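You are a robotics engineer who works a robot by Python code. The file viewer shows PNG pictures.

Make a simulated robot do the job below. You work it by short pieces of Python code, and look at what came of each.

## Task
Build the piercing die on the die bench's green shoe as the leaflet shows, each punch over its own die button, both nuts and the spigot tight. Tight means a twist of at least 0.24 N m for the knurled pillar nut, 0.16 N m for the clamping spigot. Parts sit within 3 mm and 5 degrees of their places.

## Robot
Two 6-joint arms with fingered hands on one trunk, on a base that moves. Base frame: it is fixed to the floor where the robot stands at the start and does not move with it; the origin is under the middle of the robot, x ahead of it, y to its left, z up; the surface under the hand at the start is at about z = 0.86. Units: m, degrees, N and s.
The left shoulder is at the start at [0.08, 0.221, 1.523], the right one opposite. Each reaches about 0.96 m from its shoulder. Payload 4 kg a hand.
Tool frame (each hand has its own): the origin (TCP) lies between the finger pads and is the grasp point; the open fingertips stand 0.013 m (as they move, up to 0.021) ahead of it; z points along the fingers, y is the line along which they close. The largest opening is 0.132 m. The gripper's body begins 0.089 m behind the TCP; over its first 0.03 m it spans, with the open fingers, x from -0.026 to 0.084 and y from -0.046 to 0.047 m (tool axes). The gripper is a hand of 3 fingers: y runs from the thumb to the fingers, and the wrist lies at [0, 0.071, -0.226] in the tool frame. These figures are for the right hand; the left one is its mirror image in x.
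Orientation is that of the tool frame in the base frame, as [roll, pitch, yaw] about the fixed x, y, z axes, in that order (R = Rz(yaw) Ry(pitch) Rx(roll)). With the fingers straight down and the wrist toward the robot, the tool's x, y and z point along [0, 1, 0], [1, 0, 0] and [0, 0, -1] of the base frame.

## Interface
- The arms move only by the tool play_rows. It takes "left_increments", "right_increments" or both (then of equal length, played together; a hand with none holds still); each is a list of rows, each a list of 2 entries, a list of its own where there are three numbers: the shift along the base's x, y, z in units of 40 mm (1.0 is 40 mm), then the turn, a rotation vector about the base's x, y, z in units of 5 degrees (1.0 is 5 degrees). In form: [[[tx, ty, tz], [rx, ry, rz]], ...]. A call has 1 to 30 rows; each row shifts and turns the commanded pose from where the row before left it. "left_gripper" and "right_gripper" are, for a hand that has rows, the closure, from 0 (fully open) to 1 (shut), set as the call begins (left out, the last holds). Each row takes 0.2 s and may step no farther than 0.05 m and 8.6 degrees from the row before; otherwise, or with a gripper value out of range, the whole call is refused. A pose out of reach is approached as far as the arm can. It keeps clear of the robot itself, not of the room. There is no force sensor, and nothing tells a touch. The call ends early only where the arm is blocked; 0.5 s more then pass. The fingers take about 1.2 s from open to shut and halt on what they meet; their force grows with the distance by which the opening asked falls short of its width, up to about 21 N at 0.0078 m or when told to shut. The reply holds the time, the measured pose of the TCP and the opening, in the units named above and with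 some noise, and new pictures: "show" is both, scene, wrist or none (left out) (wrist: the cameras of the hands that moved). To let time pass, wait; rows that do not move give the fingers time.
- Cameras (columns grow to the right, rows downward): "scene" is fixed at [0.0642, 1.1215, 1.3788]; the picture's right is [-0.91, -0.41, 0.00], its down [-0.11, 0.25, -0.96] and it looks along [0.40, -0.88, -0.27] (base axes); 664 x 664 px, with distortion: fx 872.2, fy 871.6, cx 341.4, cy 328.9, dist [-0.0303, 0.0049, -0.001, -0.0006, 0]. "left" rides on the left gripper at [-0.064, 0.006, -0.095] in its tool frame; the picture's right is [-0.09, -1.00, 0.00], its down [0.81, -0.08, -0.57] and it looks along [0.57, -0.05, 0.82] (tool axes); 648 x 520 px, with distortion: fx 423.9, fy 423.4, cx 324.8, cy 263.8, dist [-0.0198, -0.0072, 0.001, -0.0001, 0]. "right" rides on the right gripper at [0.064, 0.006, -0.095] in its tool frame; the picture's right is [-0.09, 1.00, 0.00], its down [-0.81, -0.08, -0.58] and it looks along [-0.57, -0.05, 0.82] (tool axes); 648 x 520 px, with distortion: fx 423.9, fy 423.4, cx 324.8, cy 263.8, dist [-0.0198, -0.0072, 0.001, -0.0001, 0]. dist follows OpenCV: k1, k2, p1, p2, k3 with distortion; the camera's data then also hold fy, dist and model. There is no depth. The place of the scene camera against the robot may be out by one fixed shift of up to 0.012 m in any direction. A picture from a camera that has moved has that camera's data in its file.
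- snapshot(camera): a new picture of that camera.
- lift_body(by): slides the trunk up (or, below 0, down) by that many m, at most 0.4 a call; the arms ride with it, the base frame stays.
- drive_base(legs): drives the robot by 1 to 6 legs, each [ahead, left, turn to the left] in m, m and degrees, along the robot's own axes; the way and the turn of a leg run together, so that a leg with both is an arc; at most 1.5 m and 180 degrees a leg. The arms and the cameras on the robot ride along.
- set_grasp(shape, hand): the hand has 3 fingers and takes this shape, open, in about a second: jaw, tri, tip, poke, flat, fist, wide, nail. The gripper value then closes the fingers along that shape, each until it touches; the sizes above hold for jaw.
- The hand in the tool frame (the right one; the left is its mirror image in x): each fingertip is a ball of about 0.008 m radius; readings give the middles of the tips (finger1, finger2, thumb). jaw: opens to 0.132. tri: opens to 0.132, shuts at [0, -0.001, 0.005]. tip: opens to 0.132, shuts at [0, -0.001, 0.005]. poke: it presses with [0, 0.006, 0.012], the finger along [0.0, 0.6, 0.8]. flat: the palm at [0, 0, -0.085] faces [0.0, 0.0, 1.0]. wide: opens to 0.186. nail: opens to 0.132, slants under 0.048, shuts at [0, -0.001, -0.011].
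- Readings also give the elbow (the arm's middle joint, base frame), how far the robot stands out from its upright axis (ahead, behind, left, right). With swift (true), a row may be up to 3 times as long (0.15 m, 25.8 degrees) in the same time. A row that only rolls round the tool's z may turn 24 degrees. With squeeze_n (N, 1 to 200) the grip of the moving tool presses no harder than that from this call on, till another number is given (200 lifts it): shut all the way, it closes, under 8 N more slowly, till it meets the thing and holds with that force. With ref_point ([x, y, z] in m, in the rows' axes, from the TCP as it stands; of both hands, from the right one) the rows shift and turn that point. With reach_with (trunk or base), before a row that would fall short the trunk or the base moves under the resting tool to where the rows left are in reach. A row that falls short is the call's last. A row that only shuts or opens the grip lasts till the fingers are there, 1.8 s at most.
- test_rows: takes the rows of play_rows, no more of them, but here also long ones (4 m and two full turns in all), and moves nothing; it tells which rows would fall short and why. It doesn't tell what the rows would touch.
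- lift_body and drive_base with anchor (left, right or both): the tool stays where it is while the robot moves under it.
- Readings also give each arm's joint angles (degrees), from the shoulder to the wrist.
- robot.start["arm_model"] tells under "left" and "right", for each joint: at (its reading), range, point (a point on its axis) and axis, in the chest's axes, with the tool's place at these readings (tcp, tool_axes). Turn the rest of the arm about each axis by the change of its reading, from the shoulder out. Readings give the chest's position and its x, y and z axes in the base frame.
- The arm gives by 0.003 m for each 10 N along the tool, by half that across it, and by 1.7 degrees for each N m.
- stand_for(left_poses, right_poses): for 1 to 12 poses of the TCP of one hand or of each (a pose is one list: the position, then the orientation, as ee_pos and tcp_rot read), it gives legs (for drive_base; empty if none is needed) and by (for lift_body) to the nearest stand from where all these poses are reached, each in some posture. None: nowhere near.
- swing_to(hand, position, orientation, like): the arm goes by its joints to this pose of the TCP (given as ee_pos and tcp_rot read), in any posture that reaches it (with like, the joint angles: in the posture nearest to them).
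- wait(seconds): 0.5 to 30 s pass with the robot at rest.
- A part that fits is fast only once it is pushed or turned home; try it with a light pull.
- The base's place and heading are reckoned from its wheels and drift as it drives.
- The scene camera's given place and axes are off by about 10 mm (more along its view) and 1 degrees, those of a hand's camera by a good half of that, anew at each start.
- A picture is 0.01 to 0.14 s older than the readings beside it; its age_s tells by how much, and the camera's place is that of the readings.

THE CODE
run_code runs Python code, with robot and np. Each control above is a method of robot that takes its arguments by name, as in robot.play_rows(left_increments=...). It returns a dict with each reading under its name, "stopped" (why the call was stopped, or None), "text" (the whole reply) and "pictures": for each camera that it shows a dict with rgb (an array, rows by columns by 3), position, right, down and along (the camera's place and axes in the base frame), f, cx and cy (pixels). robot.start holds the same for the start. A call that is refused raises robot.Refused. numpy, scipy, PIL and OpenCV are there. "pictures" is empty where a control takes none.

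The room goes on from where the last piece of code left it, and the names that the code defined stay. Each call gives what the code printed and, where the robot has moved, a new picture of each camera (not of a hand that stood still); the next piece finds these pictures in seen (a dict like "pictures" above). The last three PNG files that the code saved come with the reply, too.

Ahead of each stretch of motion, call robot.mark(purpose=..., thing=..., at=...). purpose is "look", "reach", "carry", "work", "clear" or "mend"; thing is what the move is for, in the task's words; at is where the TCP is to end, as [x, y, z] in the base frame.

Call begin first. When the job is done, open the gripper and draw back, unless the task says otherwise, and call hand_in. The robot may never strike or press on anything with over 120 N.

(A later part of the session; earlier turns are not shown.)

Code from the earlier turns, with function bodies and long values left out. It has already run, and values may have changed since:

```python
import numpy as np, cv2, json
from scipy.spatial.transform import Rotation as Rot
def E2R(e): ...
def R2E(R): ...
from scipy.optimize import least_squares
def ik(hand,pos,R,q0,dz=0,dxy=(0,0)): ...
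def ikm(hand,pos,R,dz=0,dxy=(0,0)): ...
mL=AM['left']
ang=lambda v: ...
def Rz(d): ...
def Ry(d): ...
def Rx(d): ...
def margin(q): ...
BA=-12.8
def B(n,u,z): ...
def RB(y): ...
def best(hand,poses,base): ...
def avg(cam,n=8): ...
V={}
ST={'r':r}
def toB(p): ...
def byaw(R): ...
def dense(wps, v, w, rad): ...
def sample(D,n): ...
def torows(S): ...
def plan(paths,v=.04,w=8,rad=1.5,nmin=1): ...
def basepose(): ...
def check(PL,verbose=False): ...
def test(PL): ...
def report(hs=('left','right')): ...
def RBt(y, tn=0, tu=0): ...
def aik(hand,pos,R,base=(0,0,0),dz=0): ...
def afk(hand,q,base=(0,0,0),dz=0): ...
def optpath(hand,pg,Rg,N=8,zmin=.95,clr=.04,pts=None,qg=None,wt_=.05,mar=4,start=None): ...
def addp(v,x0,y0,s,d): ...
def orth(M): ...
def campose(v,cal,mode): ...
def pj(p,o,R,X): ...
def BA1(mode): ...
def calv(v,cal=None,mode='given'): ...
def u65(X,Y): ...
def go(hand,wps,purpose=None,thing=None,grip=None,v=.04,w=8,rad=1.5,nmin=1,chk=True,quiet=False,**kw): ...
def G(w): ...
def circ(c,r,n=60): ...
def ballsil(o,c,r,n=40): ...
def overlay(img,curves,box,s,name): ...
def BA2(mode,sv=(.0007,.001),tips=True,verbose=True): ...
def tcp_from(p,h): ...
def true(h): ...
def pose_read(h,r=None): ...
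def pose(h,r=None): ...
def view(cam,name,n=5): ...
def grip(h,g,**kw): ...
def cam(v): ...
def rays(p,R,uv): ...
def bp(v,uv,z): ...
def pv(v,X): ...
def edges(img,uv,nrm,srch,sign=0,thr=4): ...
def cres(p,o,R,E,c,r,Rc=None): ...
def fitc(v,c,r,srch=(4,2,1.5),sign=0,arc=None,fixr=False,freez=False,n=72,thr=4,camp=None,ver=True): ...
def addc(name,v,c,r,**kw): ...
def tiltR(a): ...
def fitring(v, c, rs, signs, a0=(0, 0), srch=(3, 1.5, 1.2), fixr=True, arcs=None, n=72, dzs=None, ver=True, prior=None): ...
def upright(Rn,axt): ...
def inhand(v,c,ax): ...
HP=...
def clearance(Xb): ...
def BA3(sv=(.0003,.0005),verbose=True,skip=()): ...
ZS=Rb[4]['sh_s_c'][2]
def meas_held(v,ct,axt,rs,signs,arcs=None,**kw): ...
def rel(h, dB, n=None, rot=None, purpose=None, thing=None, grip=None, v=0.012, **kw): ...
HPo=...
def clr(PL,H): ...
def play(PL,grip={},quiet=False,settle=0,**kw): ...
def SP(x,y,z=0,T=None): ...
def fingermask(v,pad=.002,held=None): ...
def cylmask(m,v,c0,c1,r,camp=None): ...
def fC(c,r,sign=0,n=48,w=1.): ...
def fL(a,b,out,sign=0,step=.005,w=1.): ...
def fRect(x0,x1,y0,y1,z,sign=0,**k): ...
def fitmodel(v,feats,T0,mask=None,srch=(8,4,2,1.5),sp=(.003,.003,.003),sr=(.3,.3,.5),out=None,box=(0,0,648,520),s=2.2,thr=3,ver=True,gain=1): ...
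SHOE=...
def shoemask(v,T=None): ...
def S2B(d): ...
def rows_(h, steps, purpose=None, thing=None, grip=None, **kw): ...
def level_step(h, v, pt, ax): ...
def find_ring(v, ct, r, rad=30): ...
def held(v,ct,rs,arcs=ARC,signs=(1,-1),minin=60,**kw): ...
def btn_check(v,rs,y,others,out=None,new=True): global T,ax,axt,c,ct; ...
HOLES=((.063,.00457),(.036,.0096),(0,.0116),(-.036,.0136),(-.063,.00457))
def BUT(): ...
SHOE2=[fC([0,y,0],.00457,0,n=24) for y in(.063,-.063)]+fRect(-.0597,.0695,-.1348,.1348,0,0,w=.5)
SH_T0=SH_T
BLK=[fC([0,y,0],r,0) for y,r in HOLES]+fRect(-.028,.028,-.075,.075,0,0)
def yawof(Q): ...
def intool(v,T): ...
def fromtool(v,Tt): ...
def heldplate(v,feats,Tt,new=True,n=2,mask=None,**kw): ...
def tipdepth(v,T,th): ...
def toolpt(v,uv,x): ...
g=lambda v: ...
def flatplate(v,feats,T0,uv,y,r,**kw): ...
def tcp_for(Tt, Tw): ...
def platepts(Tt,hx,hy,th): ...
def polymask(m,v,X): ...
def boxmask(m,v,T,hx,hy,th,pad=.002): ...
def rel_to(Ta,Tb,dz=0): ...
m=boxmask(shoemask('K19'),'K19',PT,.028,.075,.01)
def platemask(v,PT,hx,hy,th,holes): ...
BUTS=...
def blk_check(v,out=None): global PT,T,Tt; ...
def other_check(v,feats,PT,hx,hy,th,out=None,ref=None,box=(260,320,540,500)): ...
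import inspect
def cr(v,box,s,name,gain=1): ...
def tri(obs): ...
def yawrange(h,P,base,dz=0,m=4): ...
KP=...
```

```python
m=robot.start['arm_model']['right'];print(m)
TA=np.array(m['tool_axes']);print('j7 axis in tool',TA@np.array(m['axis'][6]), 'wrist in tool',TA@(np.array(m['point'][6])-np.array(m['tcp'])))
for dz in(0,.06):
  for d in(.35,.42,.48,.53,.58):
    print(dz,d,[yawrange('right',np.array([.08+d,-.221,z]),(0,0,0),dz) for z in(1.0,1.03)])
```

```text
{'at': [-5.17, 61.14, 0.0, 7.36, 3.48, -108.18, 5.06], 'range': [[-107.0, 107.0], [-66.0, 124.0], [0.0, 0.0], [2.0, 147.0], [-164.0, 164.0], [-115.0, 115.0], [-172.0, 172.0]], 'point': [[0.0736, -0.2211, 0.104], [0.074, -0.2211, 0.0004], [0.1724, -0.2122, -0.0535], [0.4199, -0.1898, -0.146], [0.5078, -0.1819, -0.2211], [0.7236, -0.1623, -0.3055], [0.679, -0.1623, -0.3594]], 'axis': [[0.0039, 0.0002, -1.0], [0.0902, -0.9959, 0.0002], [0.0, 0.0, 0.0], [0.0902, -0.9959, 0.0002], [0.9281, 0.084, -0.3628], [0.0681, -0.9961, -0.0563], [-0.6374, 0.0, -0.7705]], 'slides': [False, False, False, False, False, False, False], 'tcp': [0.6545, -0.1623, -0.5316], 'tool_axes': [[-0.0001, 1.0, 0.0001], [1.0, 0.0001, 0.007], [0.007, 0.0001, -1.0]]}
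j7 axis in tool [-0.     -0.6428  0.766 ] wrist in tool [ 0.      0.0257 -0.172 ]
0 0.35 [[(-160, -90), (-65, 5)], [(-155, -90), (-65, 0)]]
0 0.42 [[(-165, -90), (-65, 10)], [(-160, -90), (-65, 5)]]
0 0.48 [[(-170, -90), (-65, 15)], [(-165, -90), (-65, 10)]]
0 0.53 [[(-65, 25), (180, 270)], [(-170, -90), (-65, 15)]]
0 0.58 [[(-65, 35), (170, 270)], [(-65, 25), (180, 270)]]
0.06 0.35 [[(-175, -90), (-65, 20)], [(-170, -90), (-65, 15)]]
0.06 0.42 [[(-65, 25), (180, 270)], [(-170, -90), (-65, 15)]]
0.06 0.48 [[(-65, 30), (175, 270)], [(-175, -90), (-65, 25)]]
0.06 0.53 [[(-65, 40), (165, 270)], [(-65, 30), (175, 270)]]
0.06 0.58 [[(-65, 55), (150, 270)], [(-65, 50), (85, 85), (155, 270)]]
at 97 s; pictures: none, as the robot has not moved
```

```python
REQ=[('right',(.411,-.441,.904),[200]),('right',(.4125,-.386,.904),[200]),('right',(.488,.063,.92),[235]),('right',(.484,-.063,.92),[225]),
('right',(.612,-.45,.872),[0]),('right',(.612,-.45,.93),[0]),('right',(.486,0,1.04),[268.5]),('right',(.486,0,.93),[268.5]),('right',(.6306,.0136,.872),[272.5]),('right',(.416,-.221,.926),[230]),('right',(.662,-.3526,.872),[178.5]),('right',(.733,-.087,.898),[240,250,-50,-40]),
('left',(.497,.386,.893),[-40]),('left',(.493,.269,.908),[-40]),('left',(.591,.337,.875),[-40]),('left',(.59,.271,.875),[-40]),('left',(.4886,.0957,1.04),[-50]),('left',(.4835,-.094,1.04),[-60])]
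def reachm(q):
    if q is None: return -99
    return min(margin(q),(q[3]-2)*.6)
res=[]
for dz in(0,.03,.06):
  for u in(-.1,-.05,0):
    for n in (0,):
      for hd in(-12.8,-5,2):
        b=B(n,u,0);bs=(b[0],b[1],hd)
        ms=[max(reachm(aik(h,B(*P),RBt(y),bs,dz)) for y in ys) for h,P,ys in REQ]
        print(dz,u,hd,np.round(ms).astype(int).tolist())
```

```text
0 -0.1 -12.8 [40, 34, 30, 24, 21, 15, 31, 42, 14, 33, 12, -99, 17, 33, 33, 40, 25, 19]
0 -0.1 -5 [38, 36, 27, 23, 21, 11, 29, 42, 26, 33, 25, 17, 21, 35, 34, 37, 26, 21]
0 -0.1 2 [36, 35, 24, 21, 17, 8, 28, 43, 32, 31, 31, 26, 24, 37, 28, 32, 27, 23]
0 -0.05 -12.8 [43, 40, 30, 26, 9, 15, 29, 37, 25, 36, 13, -99, 24, 40, 38, 42, 22, 18]
0 -0.05 -5 [40, 38, 27, 25, 21, 11, 29, 37, 32, 32, 25, 22, 28, 42, 36, 38, 23, 20]
0 -0.05 2 [38, 36, 25, 24, 18, 8, 29, 38, 30, 29, 31, 30, 30, 43, 31, 33, 24, 23]
0 0 -12.8 [40, 43, 30, 29, -99, 17, 23, 31, 26, 34, 10, 10, 31, 44, 42, 43, 19, 17]
0 0 -5 [36, 40, 28, 28, -99, 12, 24, 31, 25, 31, 24, 25, 34, 44, 37, 38, 20, 20]
0 0 2 [31, 38, 27, 28, 16, 8, 24, 31, 23, 28, 29, 31, 36, 45, 32, 33, 22, 22]
0.03 -0.1 -12.8 [44, 38, 30, 28, -99, 20, 35, 45, -99, 37, -99, -99, 19, 35, 34, 37, 30, 23]
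0.03 -0.1 -5 [43, 40, 31, 26, 20, 16, 33, 45, 18, 37, 17, -99, 23, 38, 29, 32, 30, 25]
0.03 -0.1 2 [41, 40, 28, 25, 23, 13, 32, 46, 27, 36, 25, 20, 27, 40, 22, 26, 31, 27]
0.03 -0.05 -12.8 [49, 44, 34, 30, -99, 21, 31, 39, 16, 41, -99, -99, 26, 43, 36, 38, 26, 22]
0.03 -0.05 -5 [46, 44, 31, 29, -99, 16, 31, 40, 27, 37, 17, 12, 30, 45, 31, 33, 27, 24]
0.03 -0.05 2 [42, 41, 29, 28, 17, 12, 31, 40, 33, 34, 25, 24, 33, 46, 25, 27, 28, 26]
0.03 0 -12.8 [43, 49, 34, 33, -99, -99, 25, 33, 25, 40, -99, -99, 34, 49, 38, 39, 23, 21]
0.03 0 -5 [39, 45, 32, 32, -99, 18, 26, 34, 28, 36, 14, 17, 37, 48, 33, 33, 24, 23]
0.03 0 2 [34, 43, 30, 32, -99, 14, 26, 34, 26, 33, 23, 26, 39, 48, 27, 27, 26, 26]
0.06 -0.1 -12.8 [48, 42, 24, 33, -99, 20, 38, 42, -99, 41, -99, -99, 21, 38, 28, 32, 34, 27]
0.06 -0.1 -5 [49, 44, 31, 30, -99, 21, 38, 46, -99, 41, -99, -99, 26, 41, 22, 26, 34, 29]
0.06 -0.1 2 [47, 46, 33, 29, 16, 17, 36, 49, 19, 42, 16, -99, 30, 43, -99, 18, 35, 31]
0.06 -0.05 -12.8 [53, 48, 33, 34, -99, -99, 33, 42, -99, 46, -99, -99, 29, 46, 31, 33, 30, 25]
0.06 -0.05 -5 [50, 49, 35, 33, -99, 21, 33, 43, 19, 43, -99, -99, 33, 47, 25, 28, 31, 28]
0.06 -0.05 2 [45, 47, 33, 32, -99, 18, 34, 43, 27, 39, 16, 14, 36, 44, 16, 20, 32, 30]
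0.06 0 -12.8 [46, 53, 38, 37, -99, -99, 27, 36, 15, 45, -99, -99, 37, 51, 33, 34, 27, 24]
0.06 0 -5 [41, 51, 36, 36, -99, -99, 28, 36, 26, 41, -99, -99, 40, 47, 27, 28, 28, 27]
0.06 0 2 [36, 46, 34, 36, -99, 15, 28, 36, 29, 39, 12, 18, 40, 44, 19, 20, 29, 30]
at 97 s; pictures: none, as the robot has not moved
```

```python
bx,by,bh=ST['r']['robot x, y, heading'];tg=B(0,-.055,0);turn=0-bh
D_=np.array([tg[0]-bx,tg[1]-by,0]);leg=Rz(-bh-turn/2)@D_/(np.sin(np.radians(turn/2))/np.radians(turn/2));print(leg,turn)
pr,_=pose_read('right');prn=tg+Rz(turn)@(pr-np.array([bx,by,0]));print(toB(prn))
robot.mark(purpose='reach',thing='dowel pins in the punch block',at=[float(x) for x in prn])
r=robot.drive_base(legs=[[float(leg[0]),float(leg[1]),float(turn)]]);ST['r']=r;print(r['stopped'],r['robot x, y, heading'],r['time'])
report(['left','right'])
view('left','L30',5);view('right','R30',5)
```

```text
[ 0.0108 -0.3655  0.    ] 30.1
[ 0.4657 -0.315   1.0327]
None [-0.0071, -0.0565, -1.2] 99.6
left B [ 0.5689 -0.0901  1.0502] byaw 297.53 z [-0.014   0.0016 -0.9999] w 0.0627 [-43.7, 29.5, 0.0, 77.6, -33.3, -85.4, -124.4]
right B [ 0.4617 -0.3284  1.0323] byaw 239.14 z [-0.0024  0.0037 -1.    ] w 0.1317 [18.6, -13.5, 0.0, 128.6, -15.5, -78.1, -157.9]
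t 99.6 stopped None base [-0.0071, -0.0565, -1.2] chest z 1.5214
at 100 s; pictures: scene, right, left
```

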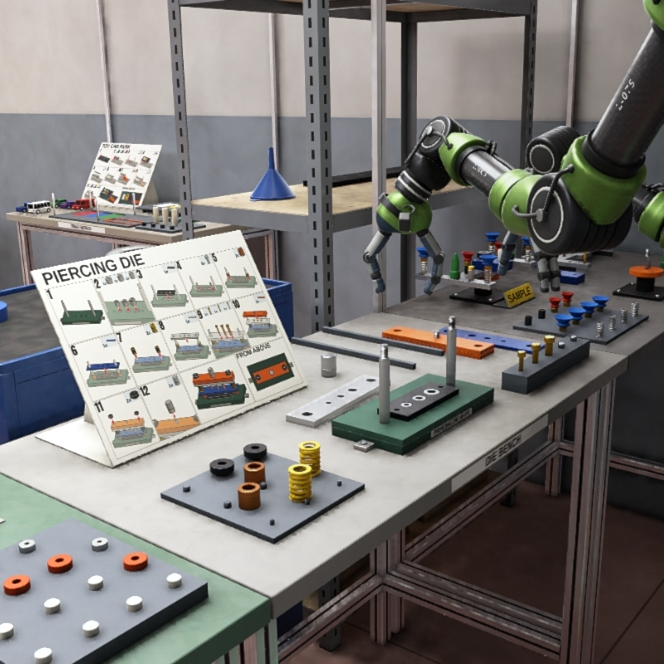

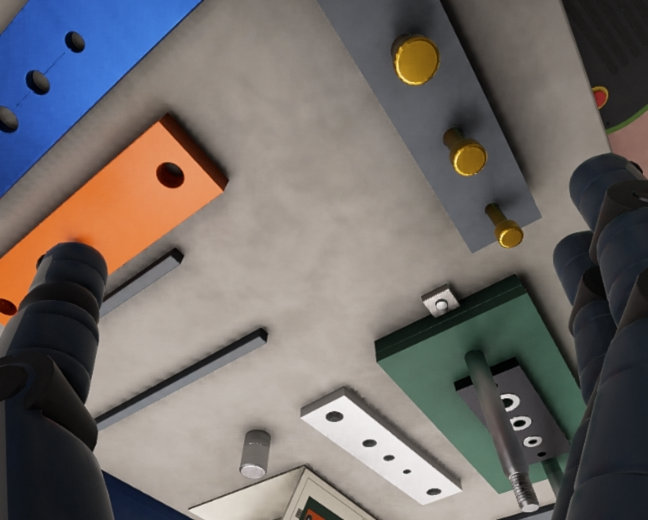

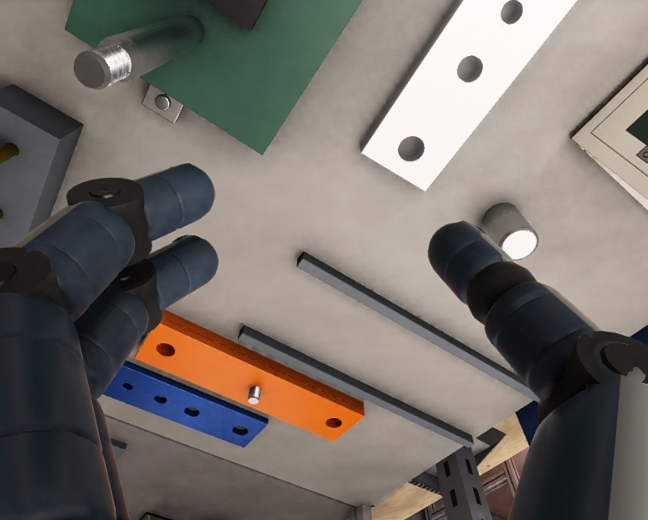

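```python
print([f['name'] for f in SHOE],[f['name'] for f in SHOE2],[f['name'] for f in BLK],HOLES)
print(toB(SH_T0[0]),yawof(SH_T0[1]))
print('L corner',toB(bp('L30',(263.5,154),ZS)),toB(SP(.0695,-.1348,0,SH_T0)))
print('R corner',toB(bp('R30',(378,361.5),ZS)),toB(bp('R30',(528,292),ZS)),toB(SP(-.0597,-.1348,0,SH_T0)))
print('alu',toB(bp('L30',(411,148.5),.8715)),toB(bp('R30',(334.5,417),.8715)),toB(bp('R30',(434,492),.8715)))
print('org',toB(bp('L30',(165.5,349.5),.8773)),toB(bp('R30',(170.5,175),.8773)),toB(bp('L30',(333.5,423),.8773)))
print('pil',tri([('L30',(90,71)),('R30',(531,506))]))
for uv in[(416,61),(469,159.5),(511,236.5)]: print(toB(bp('R30',uv,.9255)))
```

```text
['c[ 0. 63.  0.]', 'c[ 0. 36.  0.]', 'c[0 0 0]', 'c[  0. -36.   0.]', 'c[  0. -63.   0.]', 'l[-60.   0.   0.]', 'l[70.  0.  0.]', 'l[   5. -135.    0.]', 'l[  5. 135.   0.]'] ['c[ 0. 63.  0.]', 'c[  0. -63.   0.]', 'l[-60.   0.   0.]', 'l[70.  0.  0.]', 'l[   5. -135.    0.]', 'l[  5. 135.   0.]'] ['c[ 0. 63.  0.]', 'c[ 0. 36.  0.]', 'c[0 0 0]', 'c[  0. -36.   0.]', 'c[  0. -63.   0.]', 'l[-28.   0.   0.]', 'l[28.  0.  0.]', 'l[  0. -75.   0.]', 'l[ 0. 75.  0.]'] ((0.063, 0.00457), (0.036, 0.0096), (0, 0.0116), (-0.036, 0.0136), (-0.063, 0.00457))
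[0.4861 0.0007 0.8845] -1.5299999999999994
L corner [ 0.5522 -0.1386  0.8845] [ 0.552  -0.1359  0.8845]
R corner [ 0.5509 -0.1392  0.8845] [ 0.4218 -0.1349  0.8845] [ 0.4228 -0.1325  0.8845]
alu [ 0.6351 -0.0854  0.8715] [ 0.6361 -0.0848  0.8715] [0.6294 0.1063 0.8715]
org [ 0.5653 -0.3551  0.8773] [ 0.565  -0.3549  0.8773] [ 0.756  -0.3617  0.8773]
pil (array([ 0.4831, -0.0975,  1.0054]), [0.1, 0.1])
[ 0.4107 -0.3306  0.9255]
[ 0.4127 -0.2755  0.9255]
[ 0.4141 -0.2204  0.9255]
at 100 s; pictures: none, as the robot has not moved
```

```python
SH_T=(B(.4857,-.0025,ZS),Rz(BA-1.8))
def up(feats,dz): return [dict(f,X=f['X']+[0,0,dz]) for f in feats]
RET=up([BLK[0],BLK[4]]+BLK[5:],.010)+BUTS[:3]
for v in('R30','L30'):
    T1=fitmodel(v,SHOE2[2:]+RET,SH_T,shoemask(v),srch=(5,3,1.5),sp=(.003,.003,.0005),sr=(.1,.1,.5),out=v+'.png',gain=1.4);print(toB(T1[0]),yawof(T1[1]))
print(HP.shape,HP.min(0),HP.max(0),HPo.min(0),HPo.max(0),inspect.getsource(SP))
robot.mark(purpose='reach',thing='first pin',at=[float(x) for x in B(.409,-.3857,.89)])
r=robot.set_grasp(shape='nail',hand='right');ST['r']=r;print(r['right_fingertips'],r['right_grip_width'])
```

```text
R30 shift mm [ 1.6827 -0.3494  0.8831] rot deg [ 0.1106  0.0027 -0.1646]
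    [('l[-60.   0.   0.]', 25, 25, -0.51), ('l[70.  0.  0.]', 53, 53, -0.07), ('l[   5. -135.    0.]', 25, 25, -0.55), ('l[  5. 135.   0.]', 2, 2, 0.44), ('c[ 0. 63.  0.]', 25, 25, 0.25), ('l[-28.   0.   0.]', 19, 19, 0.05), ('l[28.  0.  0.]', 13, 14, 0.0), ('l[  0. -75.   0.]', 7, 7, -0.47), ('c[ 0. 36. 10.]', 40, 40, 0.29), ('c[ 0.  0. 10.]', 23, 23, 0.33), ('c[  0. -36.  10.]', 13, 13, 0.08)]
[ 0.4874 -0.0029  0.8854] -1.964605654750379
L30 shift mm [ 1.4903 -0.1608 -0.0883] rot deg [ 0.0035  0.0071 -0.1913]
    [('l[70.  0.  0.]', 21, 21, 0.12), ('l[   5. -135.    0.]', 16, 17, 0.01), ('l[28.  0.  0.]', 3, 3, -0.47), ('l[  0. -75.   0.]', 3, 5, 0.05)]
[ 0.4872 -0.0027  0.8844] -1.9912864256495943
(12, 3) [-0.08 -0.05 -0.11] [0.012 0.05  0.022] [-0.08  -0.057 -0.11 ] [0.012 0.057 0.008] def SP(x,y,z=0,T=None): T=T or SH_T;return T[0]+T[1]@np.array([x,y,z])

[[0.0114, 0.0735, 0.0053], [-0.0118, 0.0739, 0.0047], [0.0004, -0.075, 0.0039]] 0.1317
at 101 s; pictures: scene, R30.png, L30.png
```

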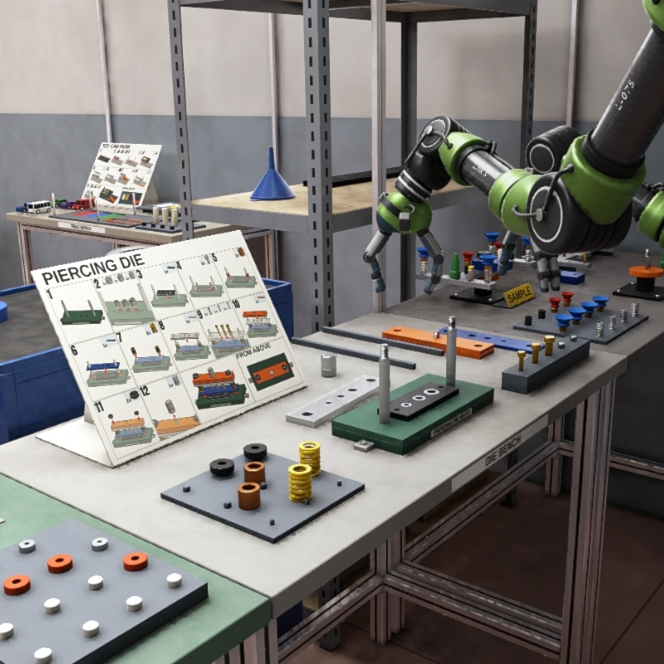

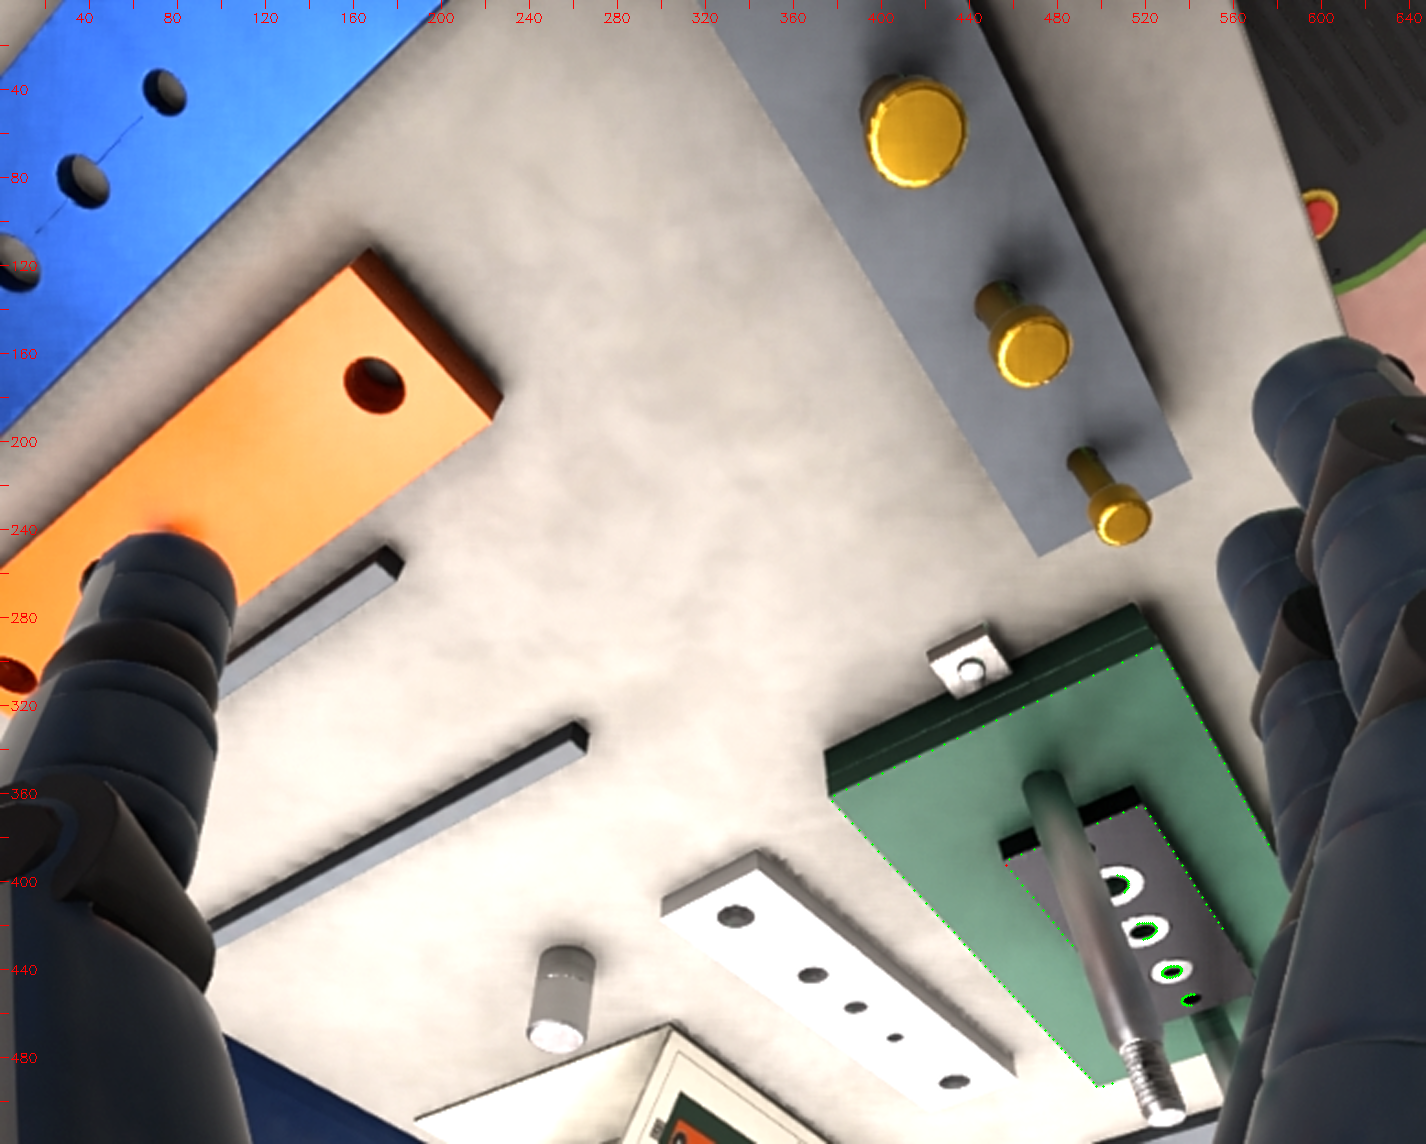

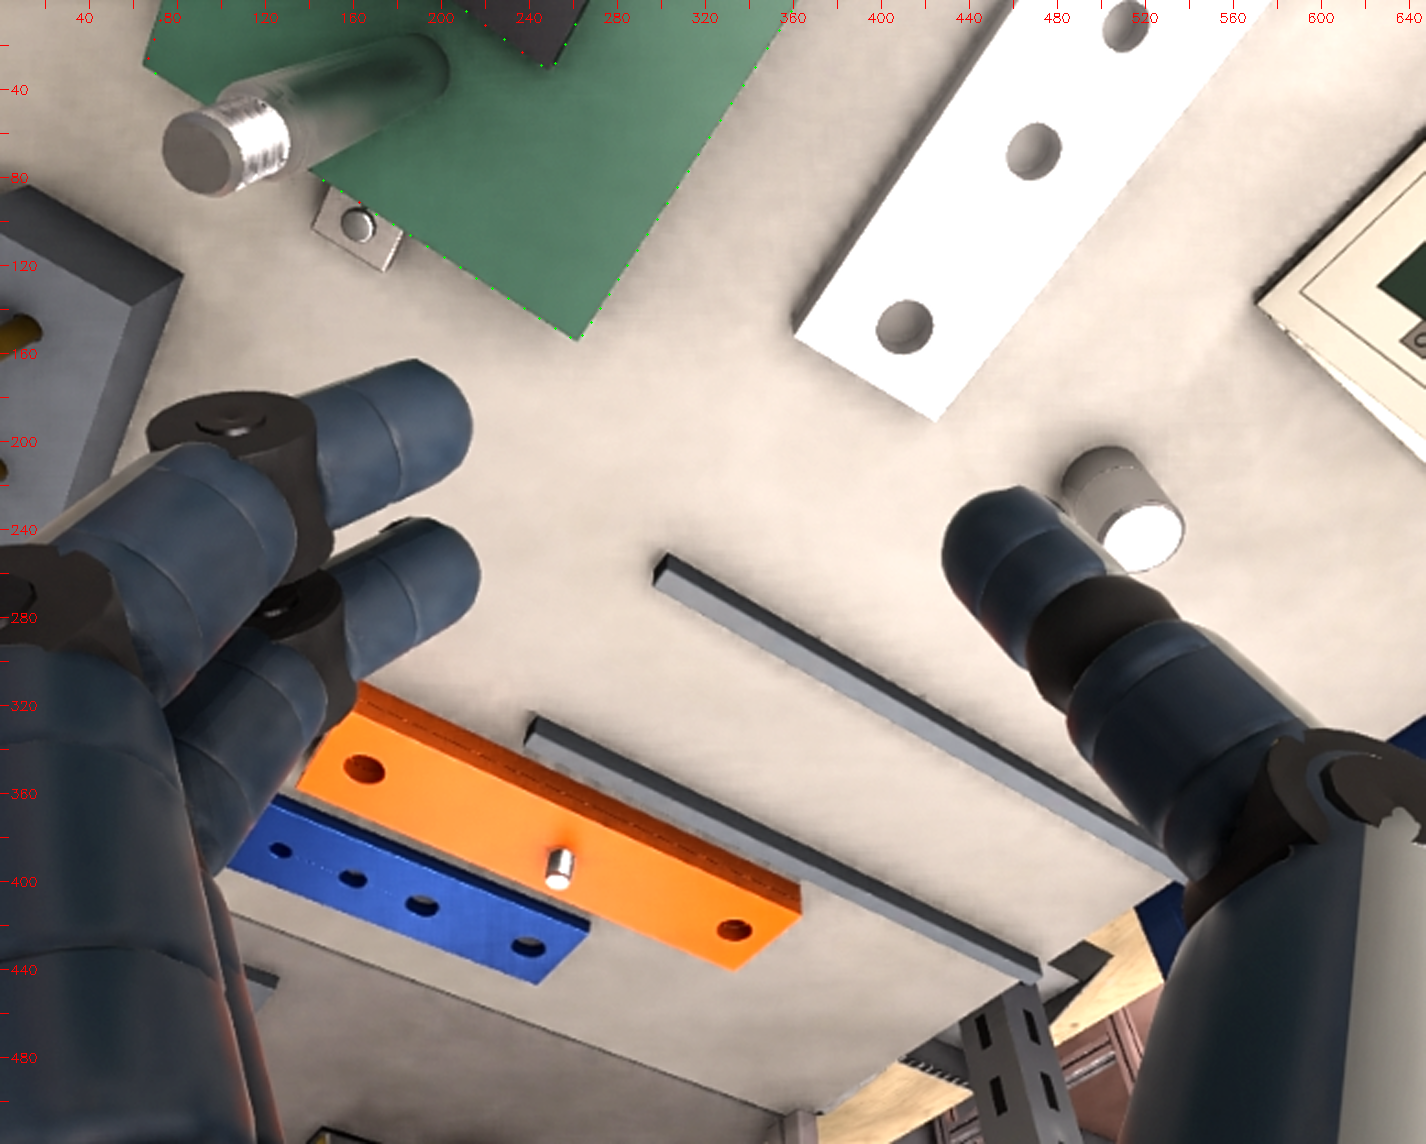

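```python
SH_T=(B(.4872,-.0028,ZS),Rz(BA-1.95));PIL_=[toB(SP(0,y))[:2] for y in(.095,-.095)]
bs,dz=basepose()
for P in[(.409,-.3857,.89),(.4073,-.4407,.89)]: print(yawrange('right',B(*P),bs,dz))
for y in(230,235,240,245):
    print(y,[round(margin(aik('right',B(.409,-.3857,.89),RBt(y)@Ry(a),bs,dz))) for a in(-12,0,12)],[round(margin(aik('right',B(.4073,-.4407,.89),RBt(y)@Ry(a),bs,dz))) for a in(-12,0,12)])
for y in(240,255,270):
    print(y,[round(margin(aik('right',SP(0,.063,.03),RBt(y)@Ry(a),bs,dz))) for a in(-12,0,12)],[round(margin(aik('right',SP(0,-.063,.03),RBt(y)@Ry(a),bs,dz))) for a in(-12,0,12)])
for P in[(.497,.383,.893),(.532,.333,.893),(.4905,.092,1.03),(.484,-.098,1.03),(.484,-.098,.93)]: print(yawrange('left',B(*P),bs,dz))
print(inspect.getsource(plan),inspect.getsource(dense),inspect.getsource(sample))
```

```text
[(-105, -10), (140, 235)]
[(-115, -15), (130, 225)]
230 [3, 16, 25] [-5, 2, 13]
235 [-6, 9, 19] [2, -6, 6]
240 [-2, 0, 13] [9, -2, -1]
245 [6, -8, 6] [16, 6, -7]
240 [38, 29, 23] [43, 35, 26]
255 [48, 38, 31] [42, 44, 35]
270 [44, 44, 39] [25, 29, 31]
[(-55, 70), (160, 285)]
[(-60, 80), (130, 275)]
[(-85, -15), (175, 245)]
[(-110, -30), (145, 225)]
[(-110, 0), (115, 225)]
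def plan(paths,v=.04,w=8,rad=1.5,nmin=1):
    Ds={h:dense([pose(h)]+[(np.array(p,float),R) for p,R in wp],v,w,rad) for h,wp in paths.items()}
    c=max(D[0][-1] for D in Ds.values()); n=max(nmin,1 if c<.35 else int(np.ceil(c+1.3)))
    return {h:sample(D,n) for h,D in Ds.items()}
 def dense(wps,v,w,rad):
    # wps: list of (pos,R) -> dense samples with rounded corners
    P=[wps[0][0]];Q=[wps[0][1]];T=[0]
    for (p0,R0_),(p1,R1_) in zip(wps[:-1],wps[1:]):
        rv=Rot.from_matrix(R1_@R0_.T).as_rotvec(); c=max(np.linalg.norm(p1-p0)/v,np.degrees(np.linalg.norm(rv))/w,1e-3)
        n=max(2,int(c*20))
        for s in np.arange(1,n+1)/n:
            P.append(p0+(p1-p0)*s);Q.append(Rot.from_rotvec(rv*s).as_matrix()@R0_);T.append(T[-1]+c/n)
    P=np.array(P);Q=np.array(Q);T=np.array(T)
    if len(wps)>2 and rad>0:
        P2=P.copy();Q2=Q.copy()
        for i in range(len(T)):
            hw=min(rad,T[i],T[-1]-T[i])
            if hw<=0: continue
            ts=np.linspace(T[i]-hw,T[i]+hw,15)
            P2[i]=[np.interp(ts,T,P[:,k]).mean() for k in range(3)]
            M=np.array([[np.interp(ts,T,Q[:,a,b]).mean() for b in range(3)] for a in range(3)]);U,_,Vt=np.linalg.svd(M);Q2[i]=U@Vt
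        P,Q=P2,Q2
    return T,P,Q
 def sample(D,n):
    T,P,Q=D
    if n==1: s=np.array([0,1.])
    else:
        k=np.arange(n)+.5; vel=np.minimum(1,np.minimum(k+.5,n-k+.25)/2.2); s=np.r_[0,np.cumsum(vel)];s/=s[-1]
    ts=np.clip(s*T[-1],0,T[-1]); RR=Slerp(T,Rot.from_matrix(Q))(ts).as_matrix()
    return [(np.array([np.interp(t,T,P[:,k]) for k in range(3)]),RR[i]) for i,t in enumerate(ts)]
at 101 s; pictures: none, as the robot has not moved
```

```python
def go2(paths,purpose,thing,grips={},v=.04,w=8,rad=1.5,nmin=1,main=None,**kw):
    PL=plan(paths,v,w,rad,nmin)
    t=robot.test_rows(**{h+'_increments':torows(PL[h])[:30] for h in PL})['text']
    if 'every row is in reach' not in t:
        print(t);check(PL);raise RuntimeError('not in reach')
    robot.mark(purpose=purpose,thing=thing,at=[float(x) for x in paths[main or list(paths)[0]][-1][0]])
    return play(PL,grips,**kw)
Rp1=RBt(222)@Ry(-8)
paths={'right':[(B(.415,-.392,.975),Rp1),(B(.409,-.3857,.89)-Rp1[:,2]*.035,Rp1)],
       'left':[(B(.54,.17,1.06),RBt(-45)),(B(.497,.37,.99),RBt(-35))]}
PL=plan(paths);check(PL)
go2(paths,'reach','first pin',{'right':G(.024),'left':G(.036)},settle=1)
print(ST['r']['right_fingertips']);view('right','P1',4);view('left','SP0',4)
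```

```text
right 14 margins [13, 13, 14, 15, 16, 16, 17, 17, 18, 18, 18, 18, 19, 19, 19] end [  38.  -23.    0.  118.  -10.  -55. -153.]
left 14 margins [29, 28, 27, 26, 25, 25, 25, 25, 27, 29, 32, 32, 31, 30, 29] end [   6.   10.    0.   96.  -24.  -74. -143.]
right B [ 0.4074 -0.3899  0.9252] byaw 222.00 z [ 0.1035  0.0911 -0.9904] w 0.0234 [37.5, -23.0, 0.0, 117.0, -10.3, -54.3, -151.9]
left B [0.4995 0.3704 0.9906] byaw 325.17 z [-0.0005 -0.0033 -1.    ] w 0.0357 [6.2, 10.2, 0.0, 95.8, -23.8, -73.7, -142.7]
t 104.2 stopped None base [-0.0117, -0.0538, -0.8] chest z 1.5231
  err mm [ 1.9892 -0.9273  0.5837] deg [-0.1117  0.0214 -0.0128]
  err mm [2.4893 0.4345 0.5745] deg [-0.1761  0.0713  0.1702]
[[0.0121, 0.02, -0.0102], [-0.0121, 0.0195, -0.0101], [0.0, -0.0212, -0.0122]]
at 104 s; pictures: scene, right, left
```

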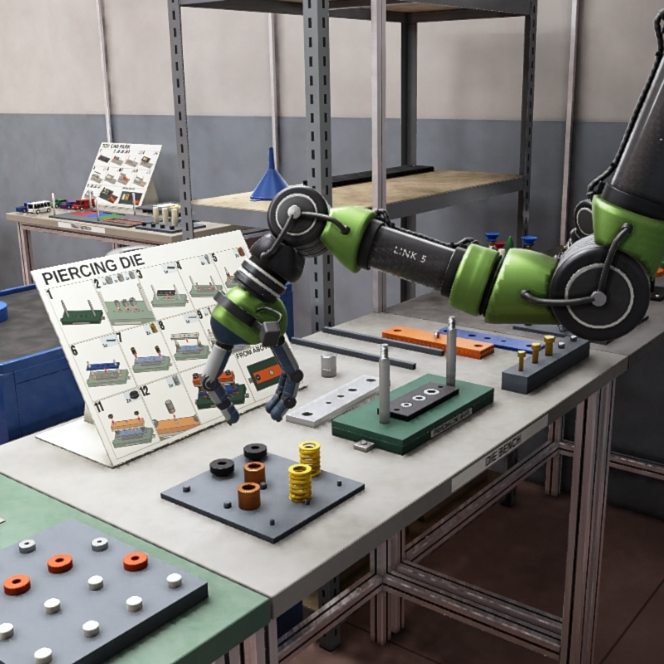

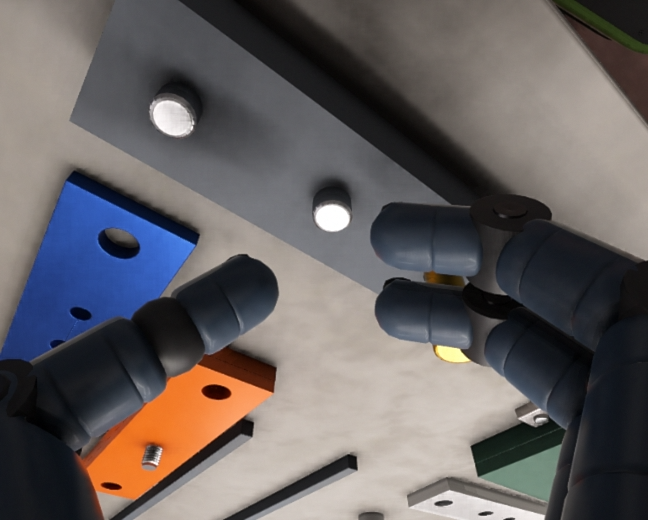

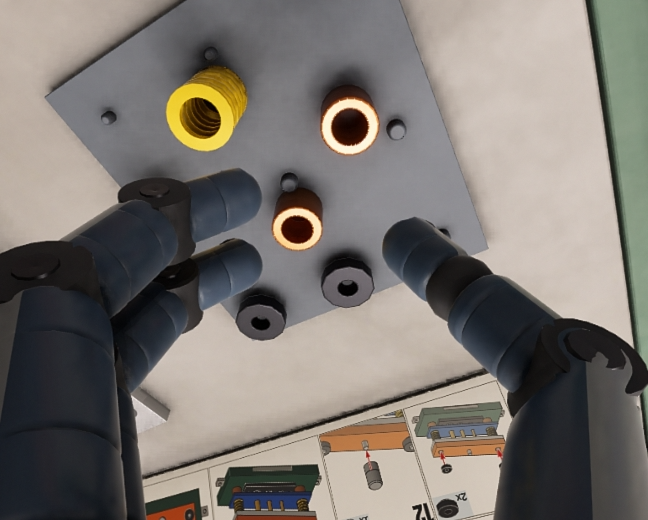

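```python
cr('P1',(120,50,440,320),4,'a.png',1.5)
print(toB(bp('P1',(332,218),.898)),toB(bp('P1',(173,117),.898)))
tp,tR=V['P1']['tt']
pts=[(pv('P1',ballsil(cam('P1')[0],tp+tR@t,.008,40)),(0,255,0)) for t in V['P1']['tips']]
overlay(np.clip(V['P1']['rgb']*2.,0,255).astype(np.uint8),pts,(150,170,520,380),3.5,'b.png')
```

```text
[ 0.4109 -0.3846  0.898 ] [ 0.4083 -0.4407  0.898 ]
at 104 s; pictures: a.png, b.png
```

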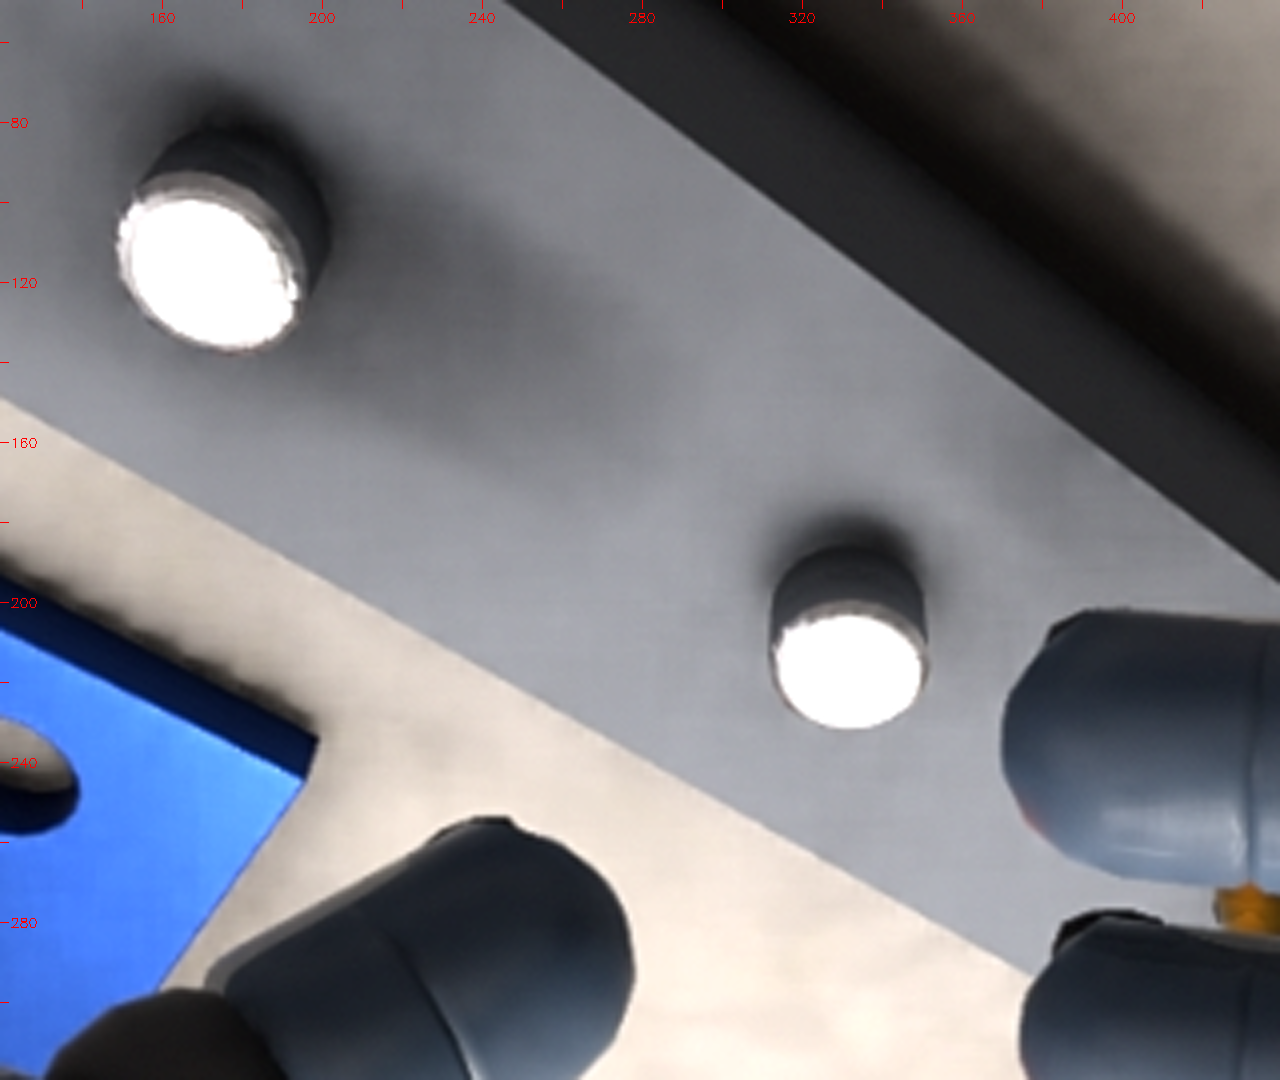

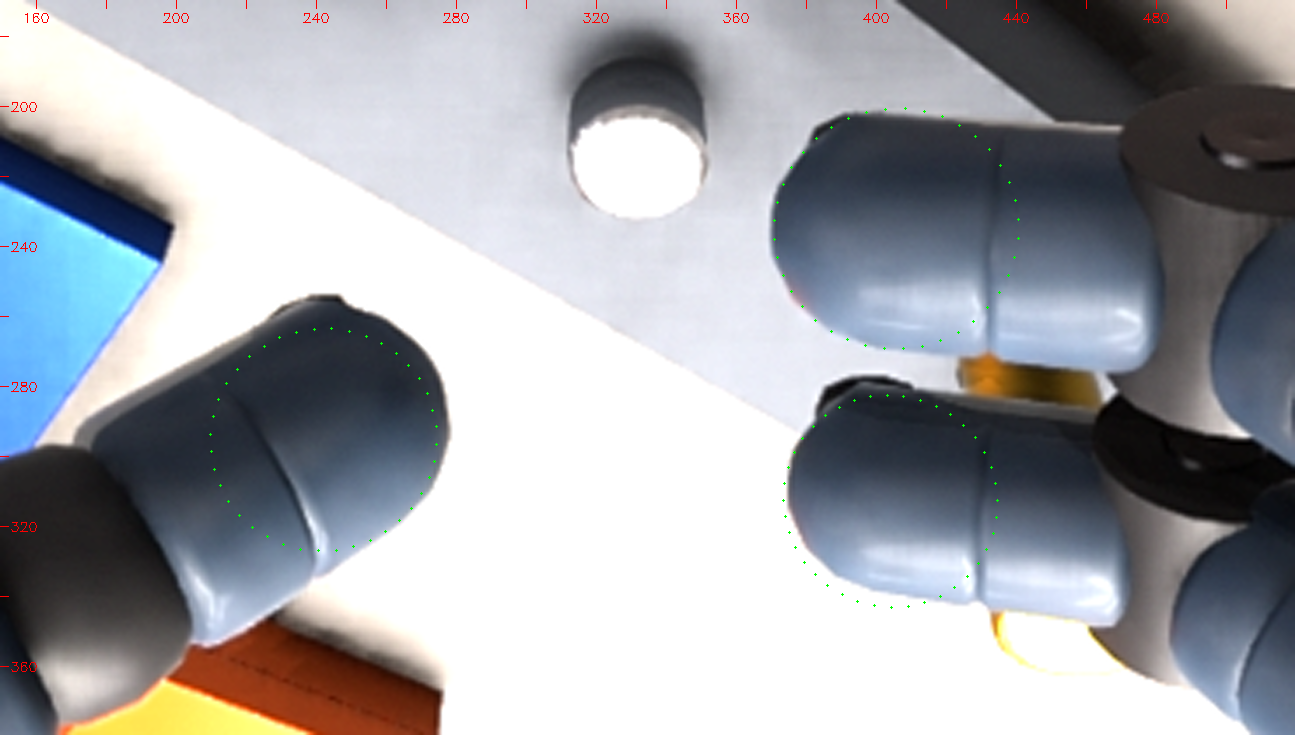

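```python
def cylsil(o,c,ax,r,h,ch=0.,n=24):
    # silhouette of a cylinder (top centre c, axis ax up, length h) seen from o -> points, part label
    d=o-c;e1=d-ax*(d@ax);D=np.linalg.norm(e1);e1=e1/D;e2=np.cross(ax,e1);al=np.arccos(min(.999,r/D))
    a=np.linspace(al,2*np.pi-al,n);top=c-ax*ch+r*(np.outer(np.cos(a),e1)+np.outer(np.sin(a),e2))
    a=np.linspace(-al,al,n);bot=c-ax*h+r*(np.outer(np.cos(a),e1)+np.outer(np.sin(a),e2))
    s=np.linspace(.1,.9,max(4,int(h/.0012)))[:,None]
    s1=top[-1]+(bot[0]-top[-1])*s;s2=bot[-1]+(top[0]-bot[-1])*s
    return [top,s1,bot,s2]
def fitcyl(v,c,ax,r,h,free='xy',ch=0.,mask=None,srch=(4,2,1.5),parts=(0,1,2,3),extra=None,out=None,box=None,thr=2.5,gain=1.5,pz=None,s=5,camp=None):
    # free: x y z r h t(tilt); extra: list of (r,top depth,length,parts) coaxial cylinders
    p=V[v];o,R=camp or cam(v);c=np.array(c,float);Q0=Rot.align_vectors([ax],[[0,0,1]])[0].as_matrix()
    idx=[i for i,k in enumerate('xyzrhtt') if k in free];x=np.zeros(7)
    def curves(x):
        a=Q0@np.array([x[5],x[6],1]);a/=np.linalg.norm(a);cc=c+x[:3]
        S=cylsil(o,cc,a,r+x[3],h+x[4],ch);C=[S[i] for i in parts]
        for r2,d2,h2,pp in extra or []: S=cylsil(o,cc-a*d2,a,r2,h2);C+=[S[i] for i in pp]
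        return [pj(p,o,R,k) for k in C],cc,a
    h0=h
    for sr in srch:
        C,_,_=curves(x);uv=np.concatenate(C);tg=np.concatenate([np.gradient(k,axis=0) for k in C]);nr=np.c_[tg[:,1],-tg[:,0]];nr/=np.linalg.norm(nr,axis=1,keepdims=True)+1e-12
        E,ok=edges(p['rgb'],uv,nr,sr,0,thr)
        if mask is not None: ok&=mask[np.clip(uv[:,1].round().astype(int),0,mask.shape[0]-1),np.clip(uv[:,0].round().astype(int),0,mask.shape[1]-1)]==0
        lens=[len(k) for k in C]
        def res(x):
            C=curves(x)[0];C=[k if len(k)==L else np.c_[np.interp(np.linspace(0,1,L),np.linspace(0,1,len(k)),k[:,0]),np.interp(np.linspace(0,1,L),np.linspace(0,1,len(k)),k[:,1])] for k,L in zip(C,lens)]
            return ((np.concatenate(C)-E)*nr).sum(1)
        def f(y):
            xx=x.copy();xx[idx]=y;e=res(xx)[ok]
            return np.r_[e,xx[5:]*1.5,[xx[2]/pz*.3] if pz else []]
        x[idx]=least_squares(f,x[idx],loss='cauchy',f_scale=max(.35,sr/6),x_scale=np.array([.001]*5+[.05]*2)[idx]).x
    C,cc,a=curves(x);e=res(x);inl=ok&(abs(e)<.8);msg=''
    if 'tt' in p: tp,tR=p['tt'];msg='tool %s lean tool %s'%(np.round(tR.T@(cc-tp)*1000,1),np.round(np.degrees(tR.T@a)[:2],1))
    print(v,'top B',np.round(toB(cc)*1000,1),'dia %.2f h %.2f'%((r+x[3])*2000,(h+x[4])*1000),'lean B',np.round(np.degrees(toB(a)[:2]),1),msg,'inl',inl.sum(),len(e),'rms %.2f'%e[inl].std())
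    if out:
        uv=np.concatenate(C);m_=uv.mean(0).astype(int);box=box or (max(0,m_[0]-90),max(0,m_[1]-90),m_[0]+90,m_[1]+90)
        if len(uv)!=len(inl): inl=np.ones(len(uv),bool)
        overlay(np.clip(p['rgb']*float(gain),0,255).astype(np.uint8),[(uv[inl],(0,255,0)),(uv[~inl],(255,0,0))],box,s,out)
    return cc,a
UP=np.array([0,0,1.])
c1,_=fitcyl('P1',B(.4109,-.3846,.898),UP,.0065,.008,'xyrh',out='a.png')
c2,_=fitcyl('P1',B(.4083,-.4407,.898),UP,.0065,.008,'xyrh',out='b.png')
print(np.linalg.norm(c1-c2))
print(toB(bp('P1',(70.5,121.5),.89)))
```

```text
P1 top B [ 410.1 -384.8  898. ] dia 12.33 h 8.94 lean B [0. 0.] tool [-1.7  2.  27.7] lean tool [-7.9 -0.1] inl 41 62 rms 0.33
P1 top B [ 407.9 -440.9  898. ] dia 12.05 h 11.90 lean B [0. 0.] tool [ 37.2 -38.2  22.4] lean tool [-7.9 -0.1] inl 35 66 rms 0.37
0.056225573418010544
[ 0.4316 -0.4656  0.89  ]
at 104 s; pictures: a.png, b.png
```

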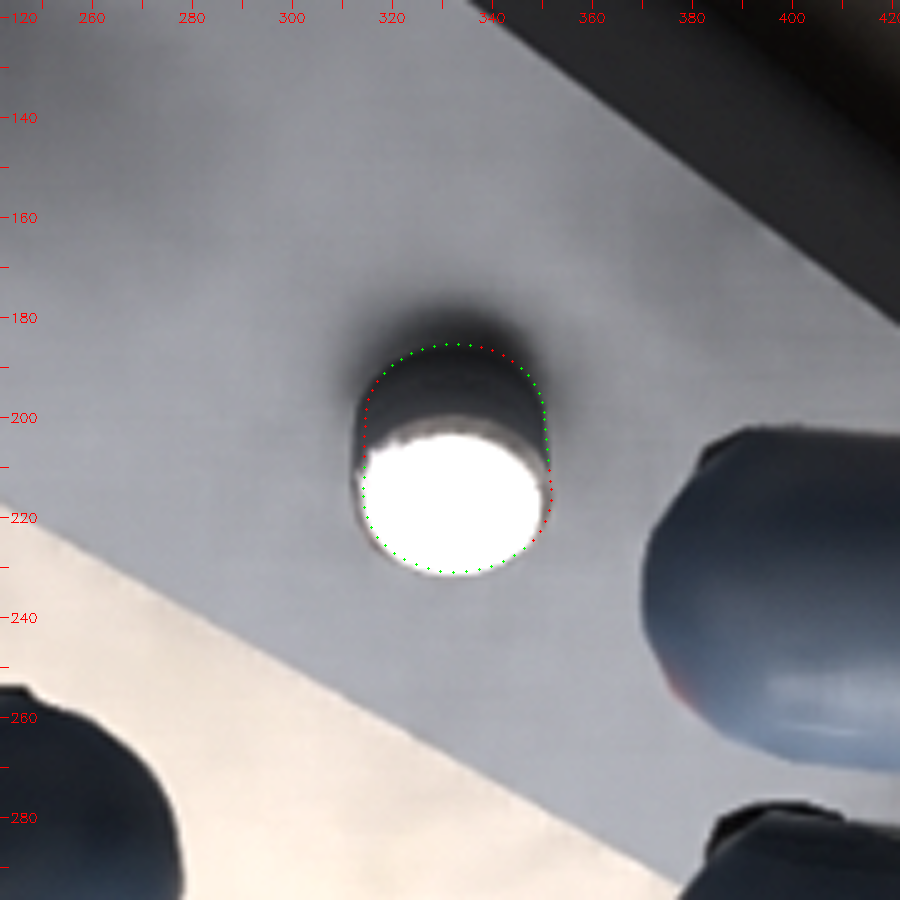

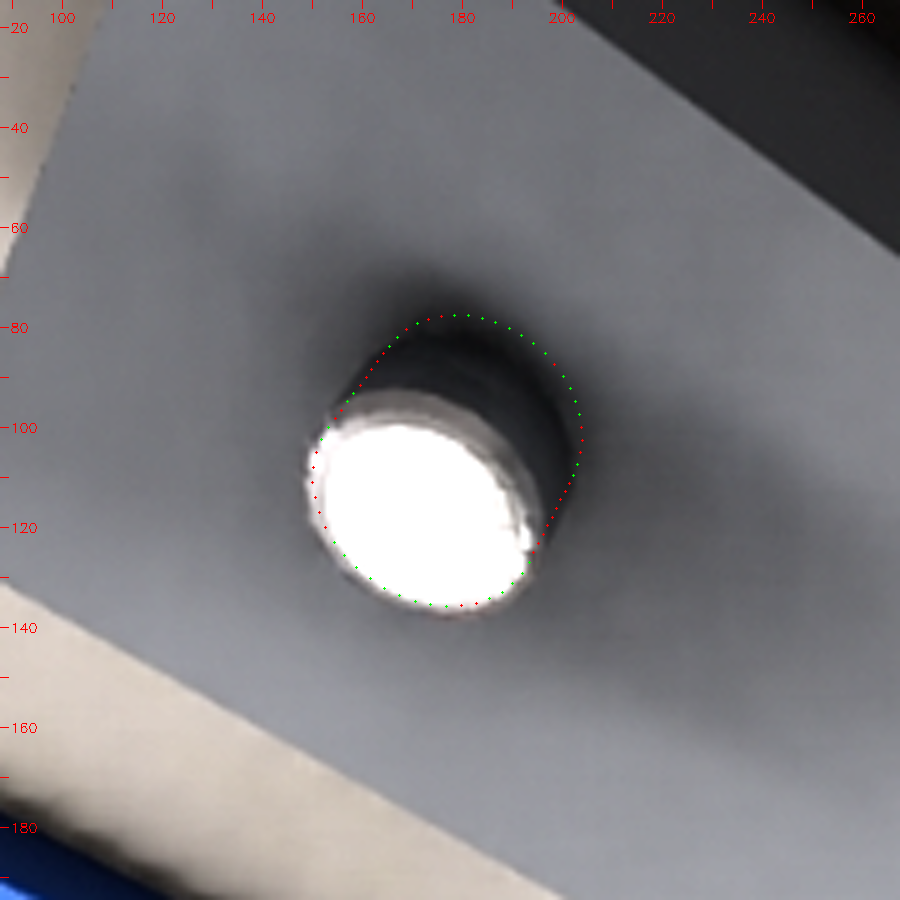

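```python
Rp=RBt(230);c1=B(.4103,-.3852,.899)
tgt=c1-Rp[:,1]*.003;tgt[2]=.894
go('right',[(tgt+[0,0,.016],Rp),(tgt,Rp)],'reach','first pin',v=.012,w=4,rad=.8,settle=1)
view('right','P2',4)
c1,_=fitcyl('P2',c1,UP,.0065,.009,'xy',out='a.png',ch=.0005,mask=fingermask('P2',0))
c2,_=fitcyl('P2',c2+[0,0,.001],UP,.0065,.009,'xy',ch=.0005);print(np.linalg.norm(c1-c2))
```

```text
right B [ 0.4122 -0.3852  0.8928] byaw 230.04 z [-0.0006  0.0049 -1.    ] w 0.0234 [32.0, -20.4, 0.0, 110.4, -15.5, -52.9, -155.0]
t 106.0 stopped None base [-0.0117, -0.0538, -0.8] chest z 1.5231
  err mm [-0.3826  1.8988 -1.208 ] deg [ 0.2798 -0.0265  0.0413]
P2 top B [ 410.1 -385.   899. ] dia 13.00 h 9.00 lean B [0. 0.] tool [ 1.2  1.8 -6.2] lean tool [-0.2  0.2] inl 14 62 rms 0.38
P2 top B [ 409.7 -440.7  899. ] dia 13.00 h 9.00 lean B [0. 0.] tool [ 44.1 -33.6  -6.5] lean tool [-0.2  0.2] inl 16 62 rms 0.33
0.05567801664626648
at 106 s; pictures: scene, right, a.png
```

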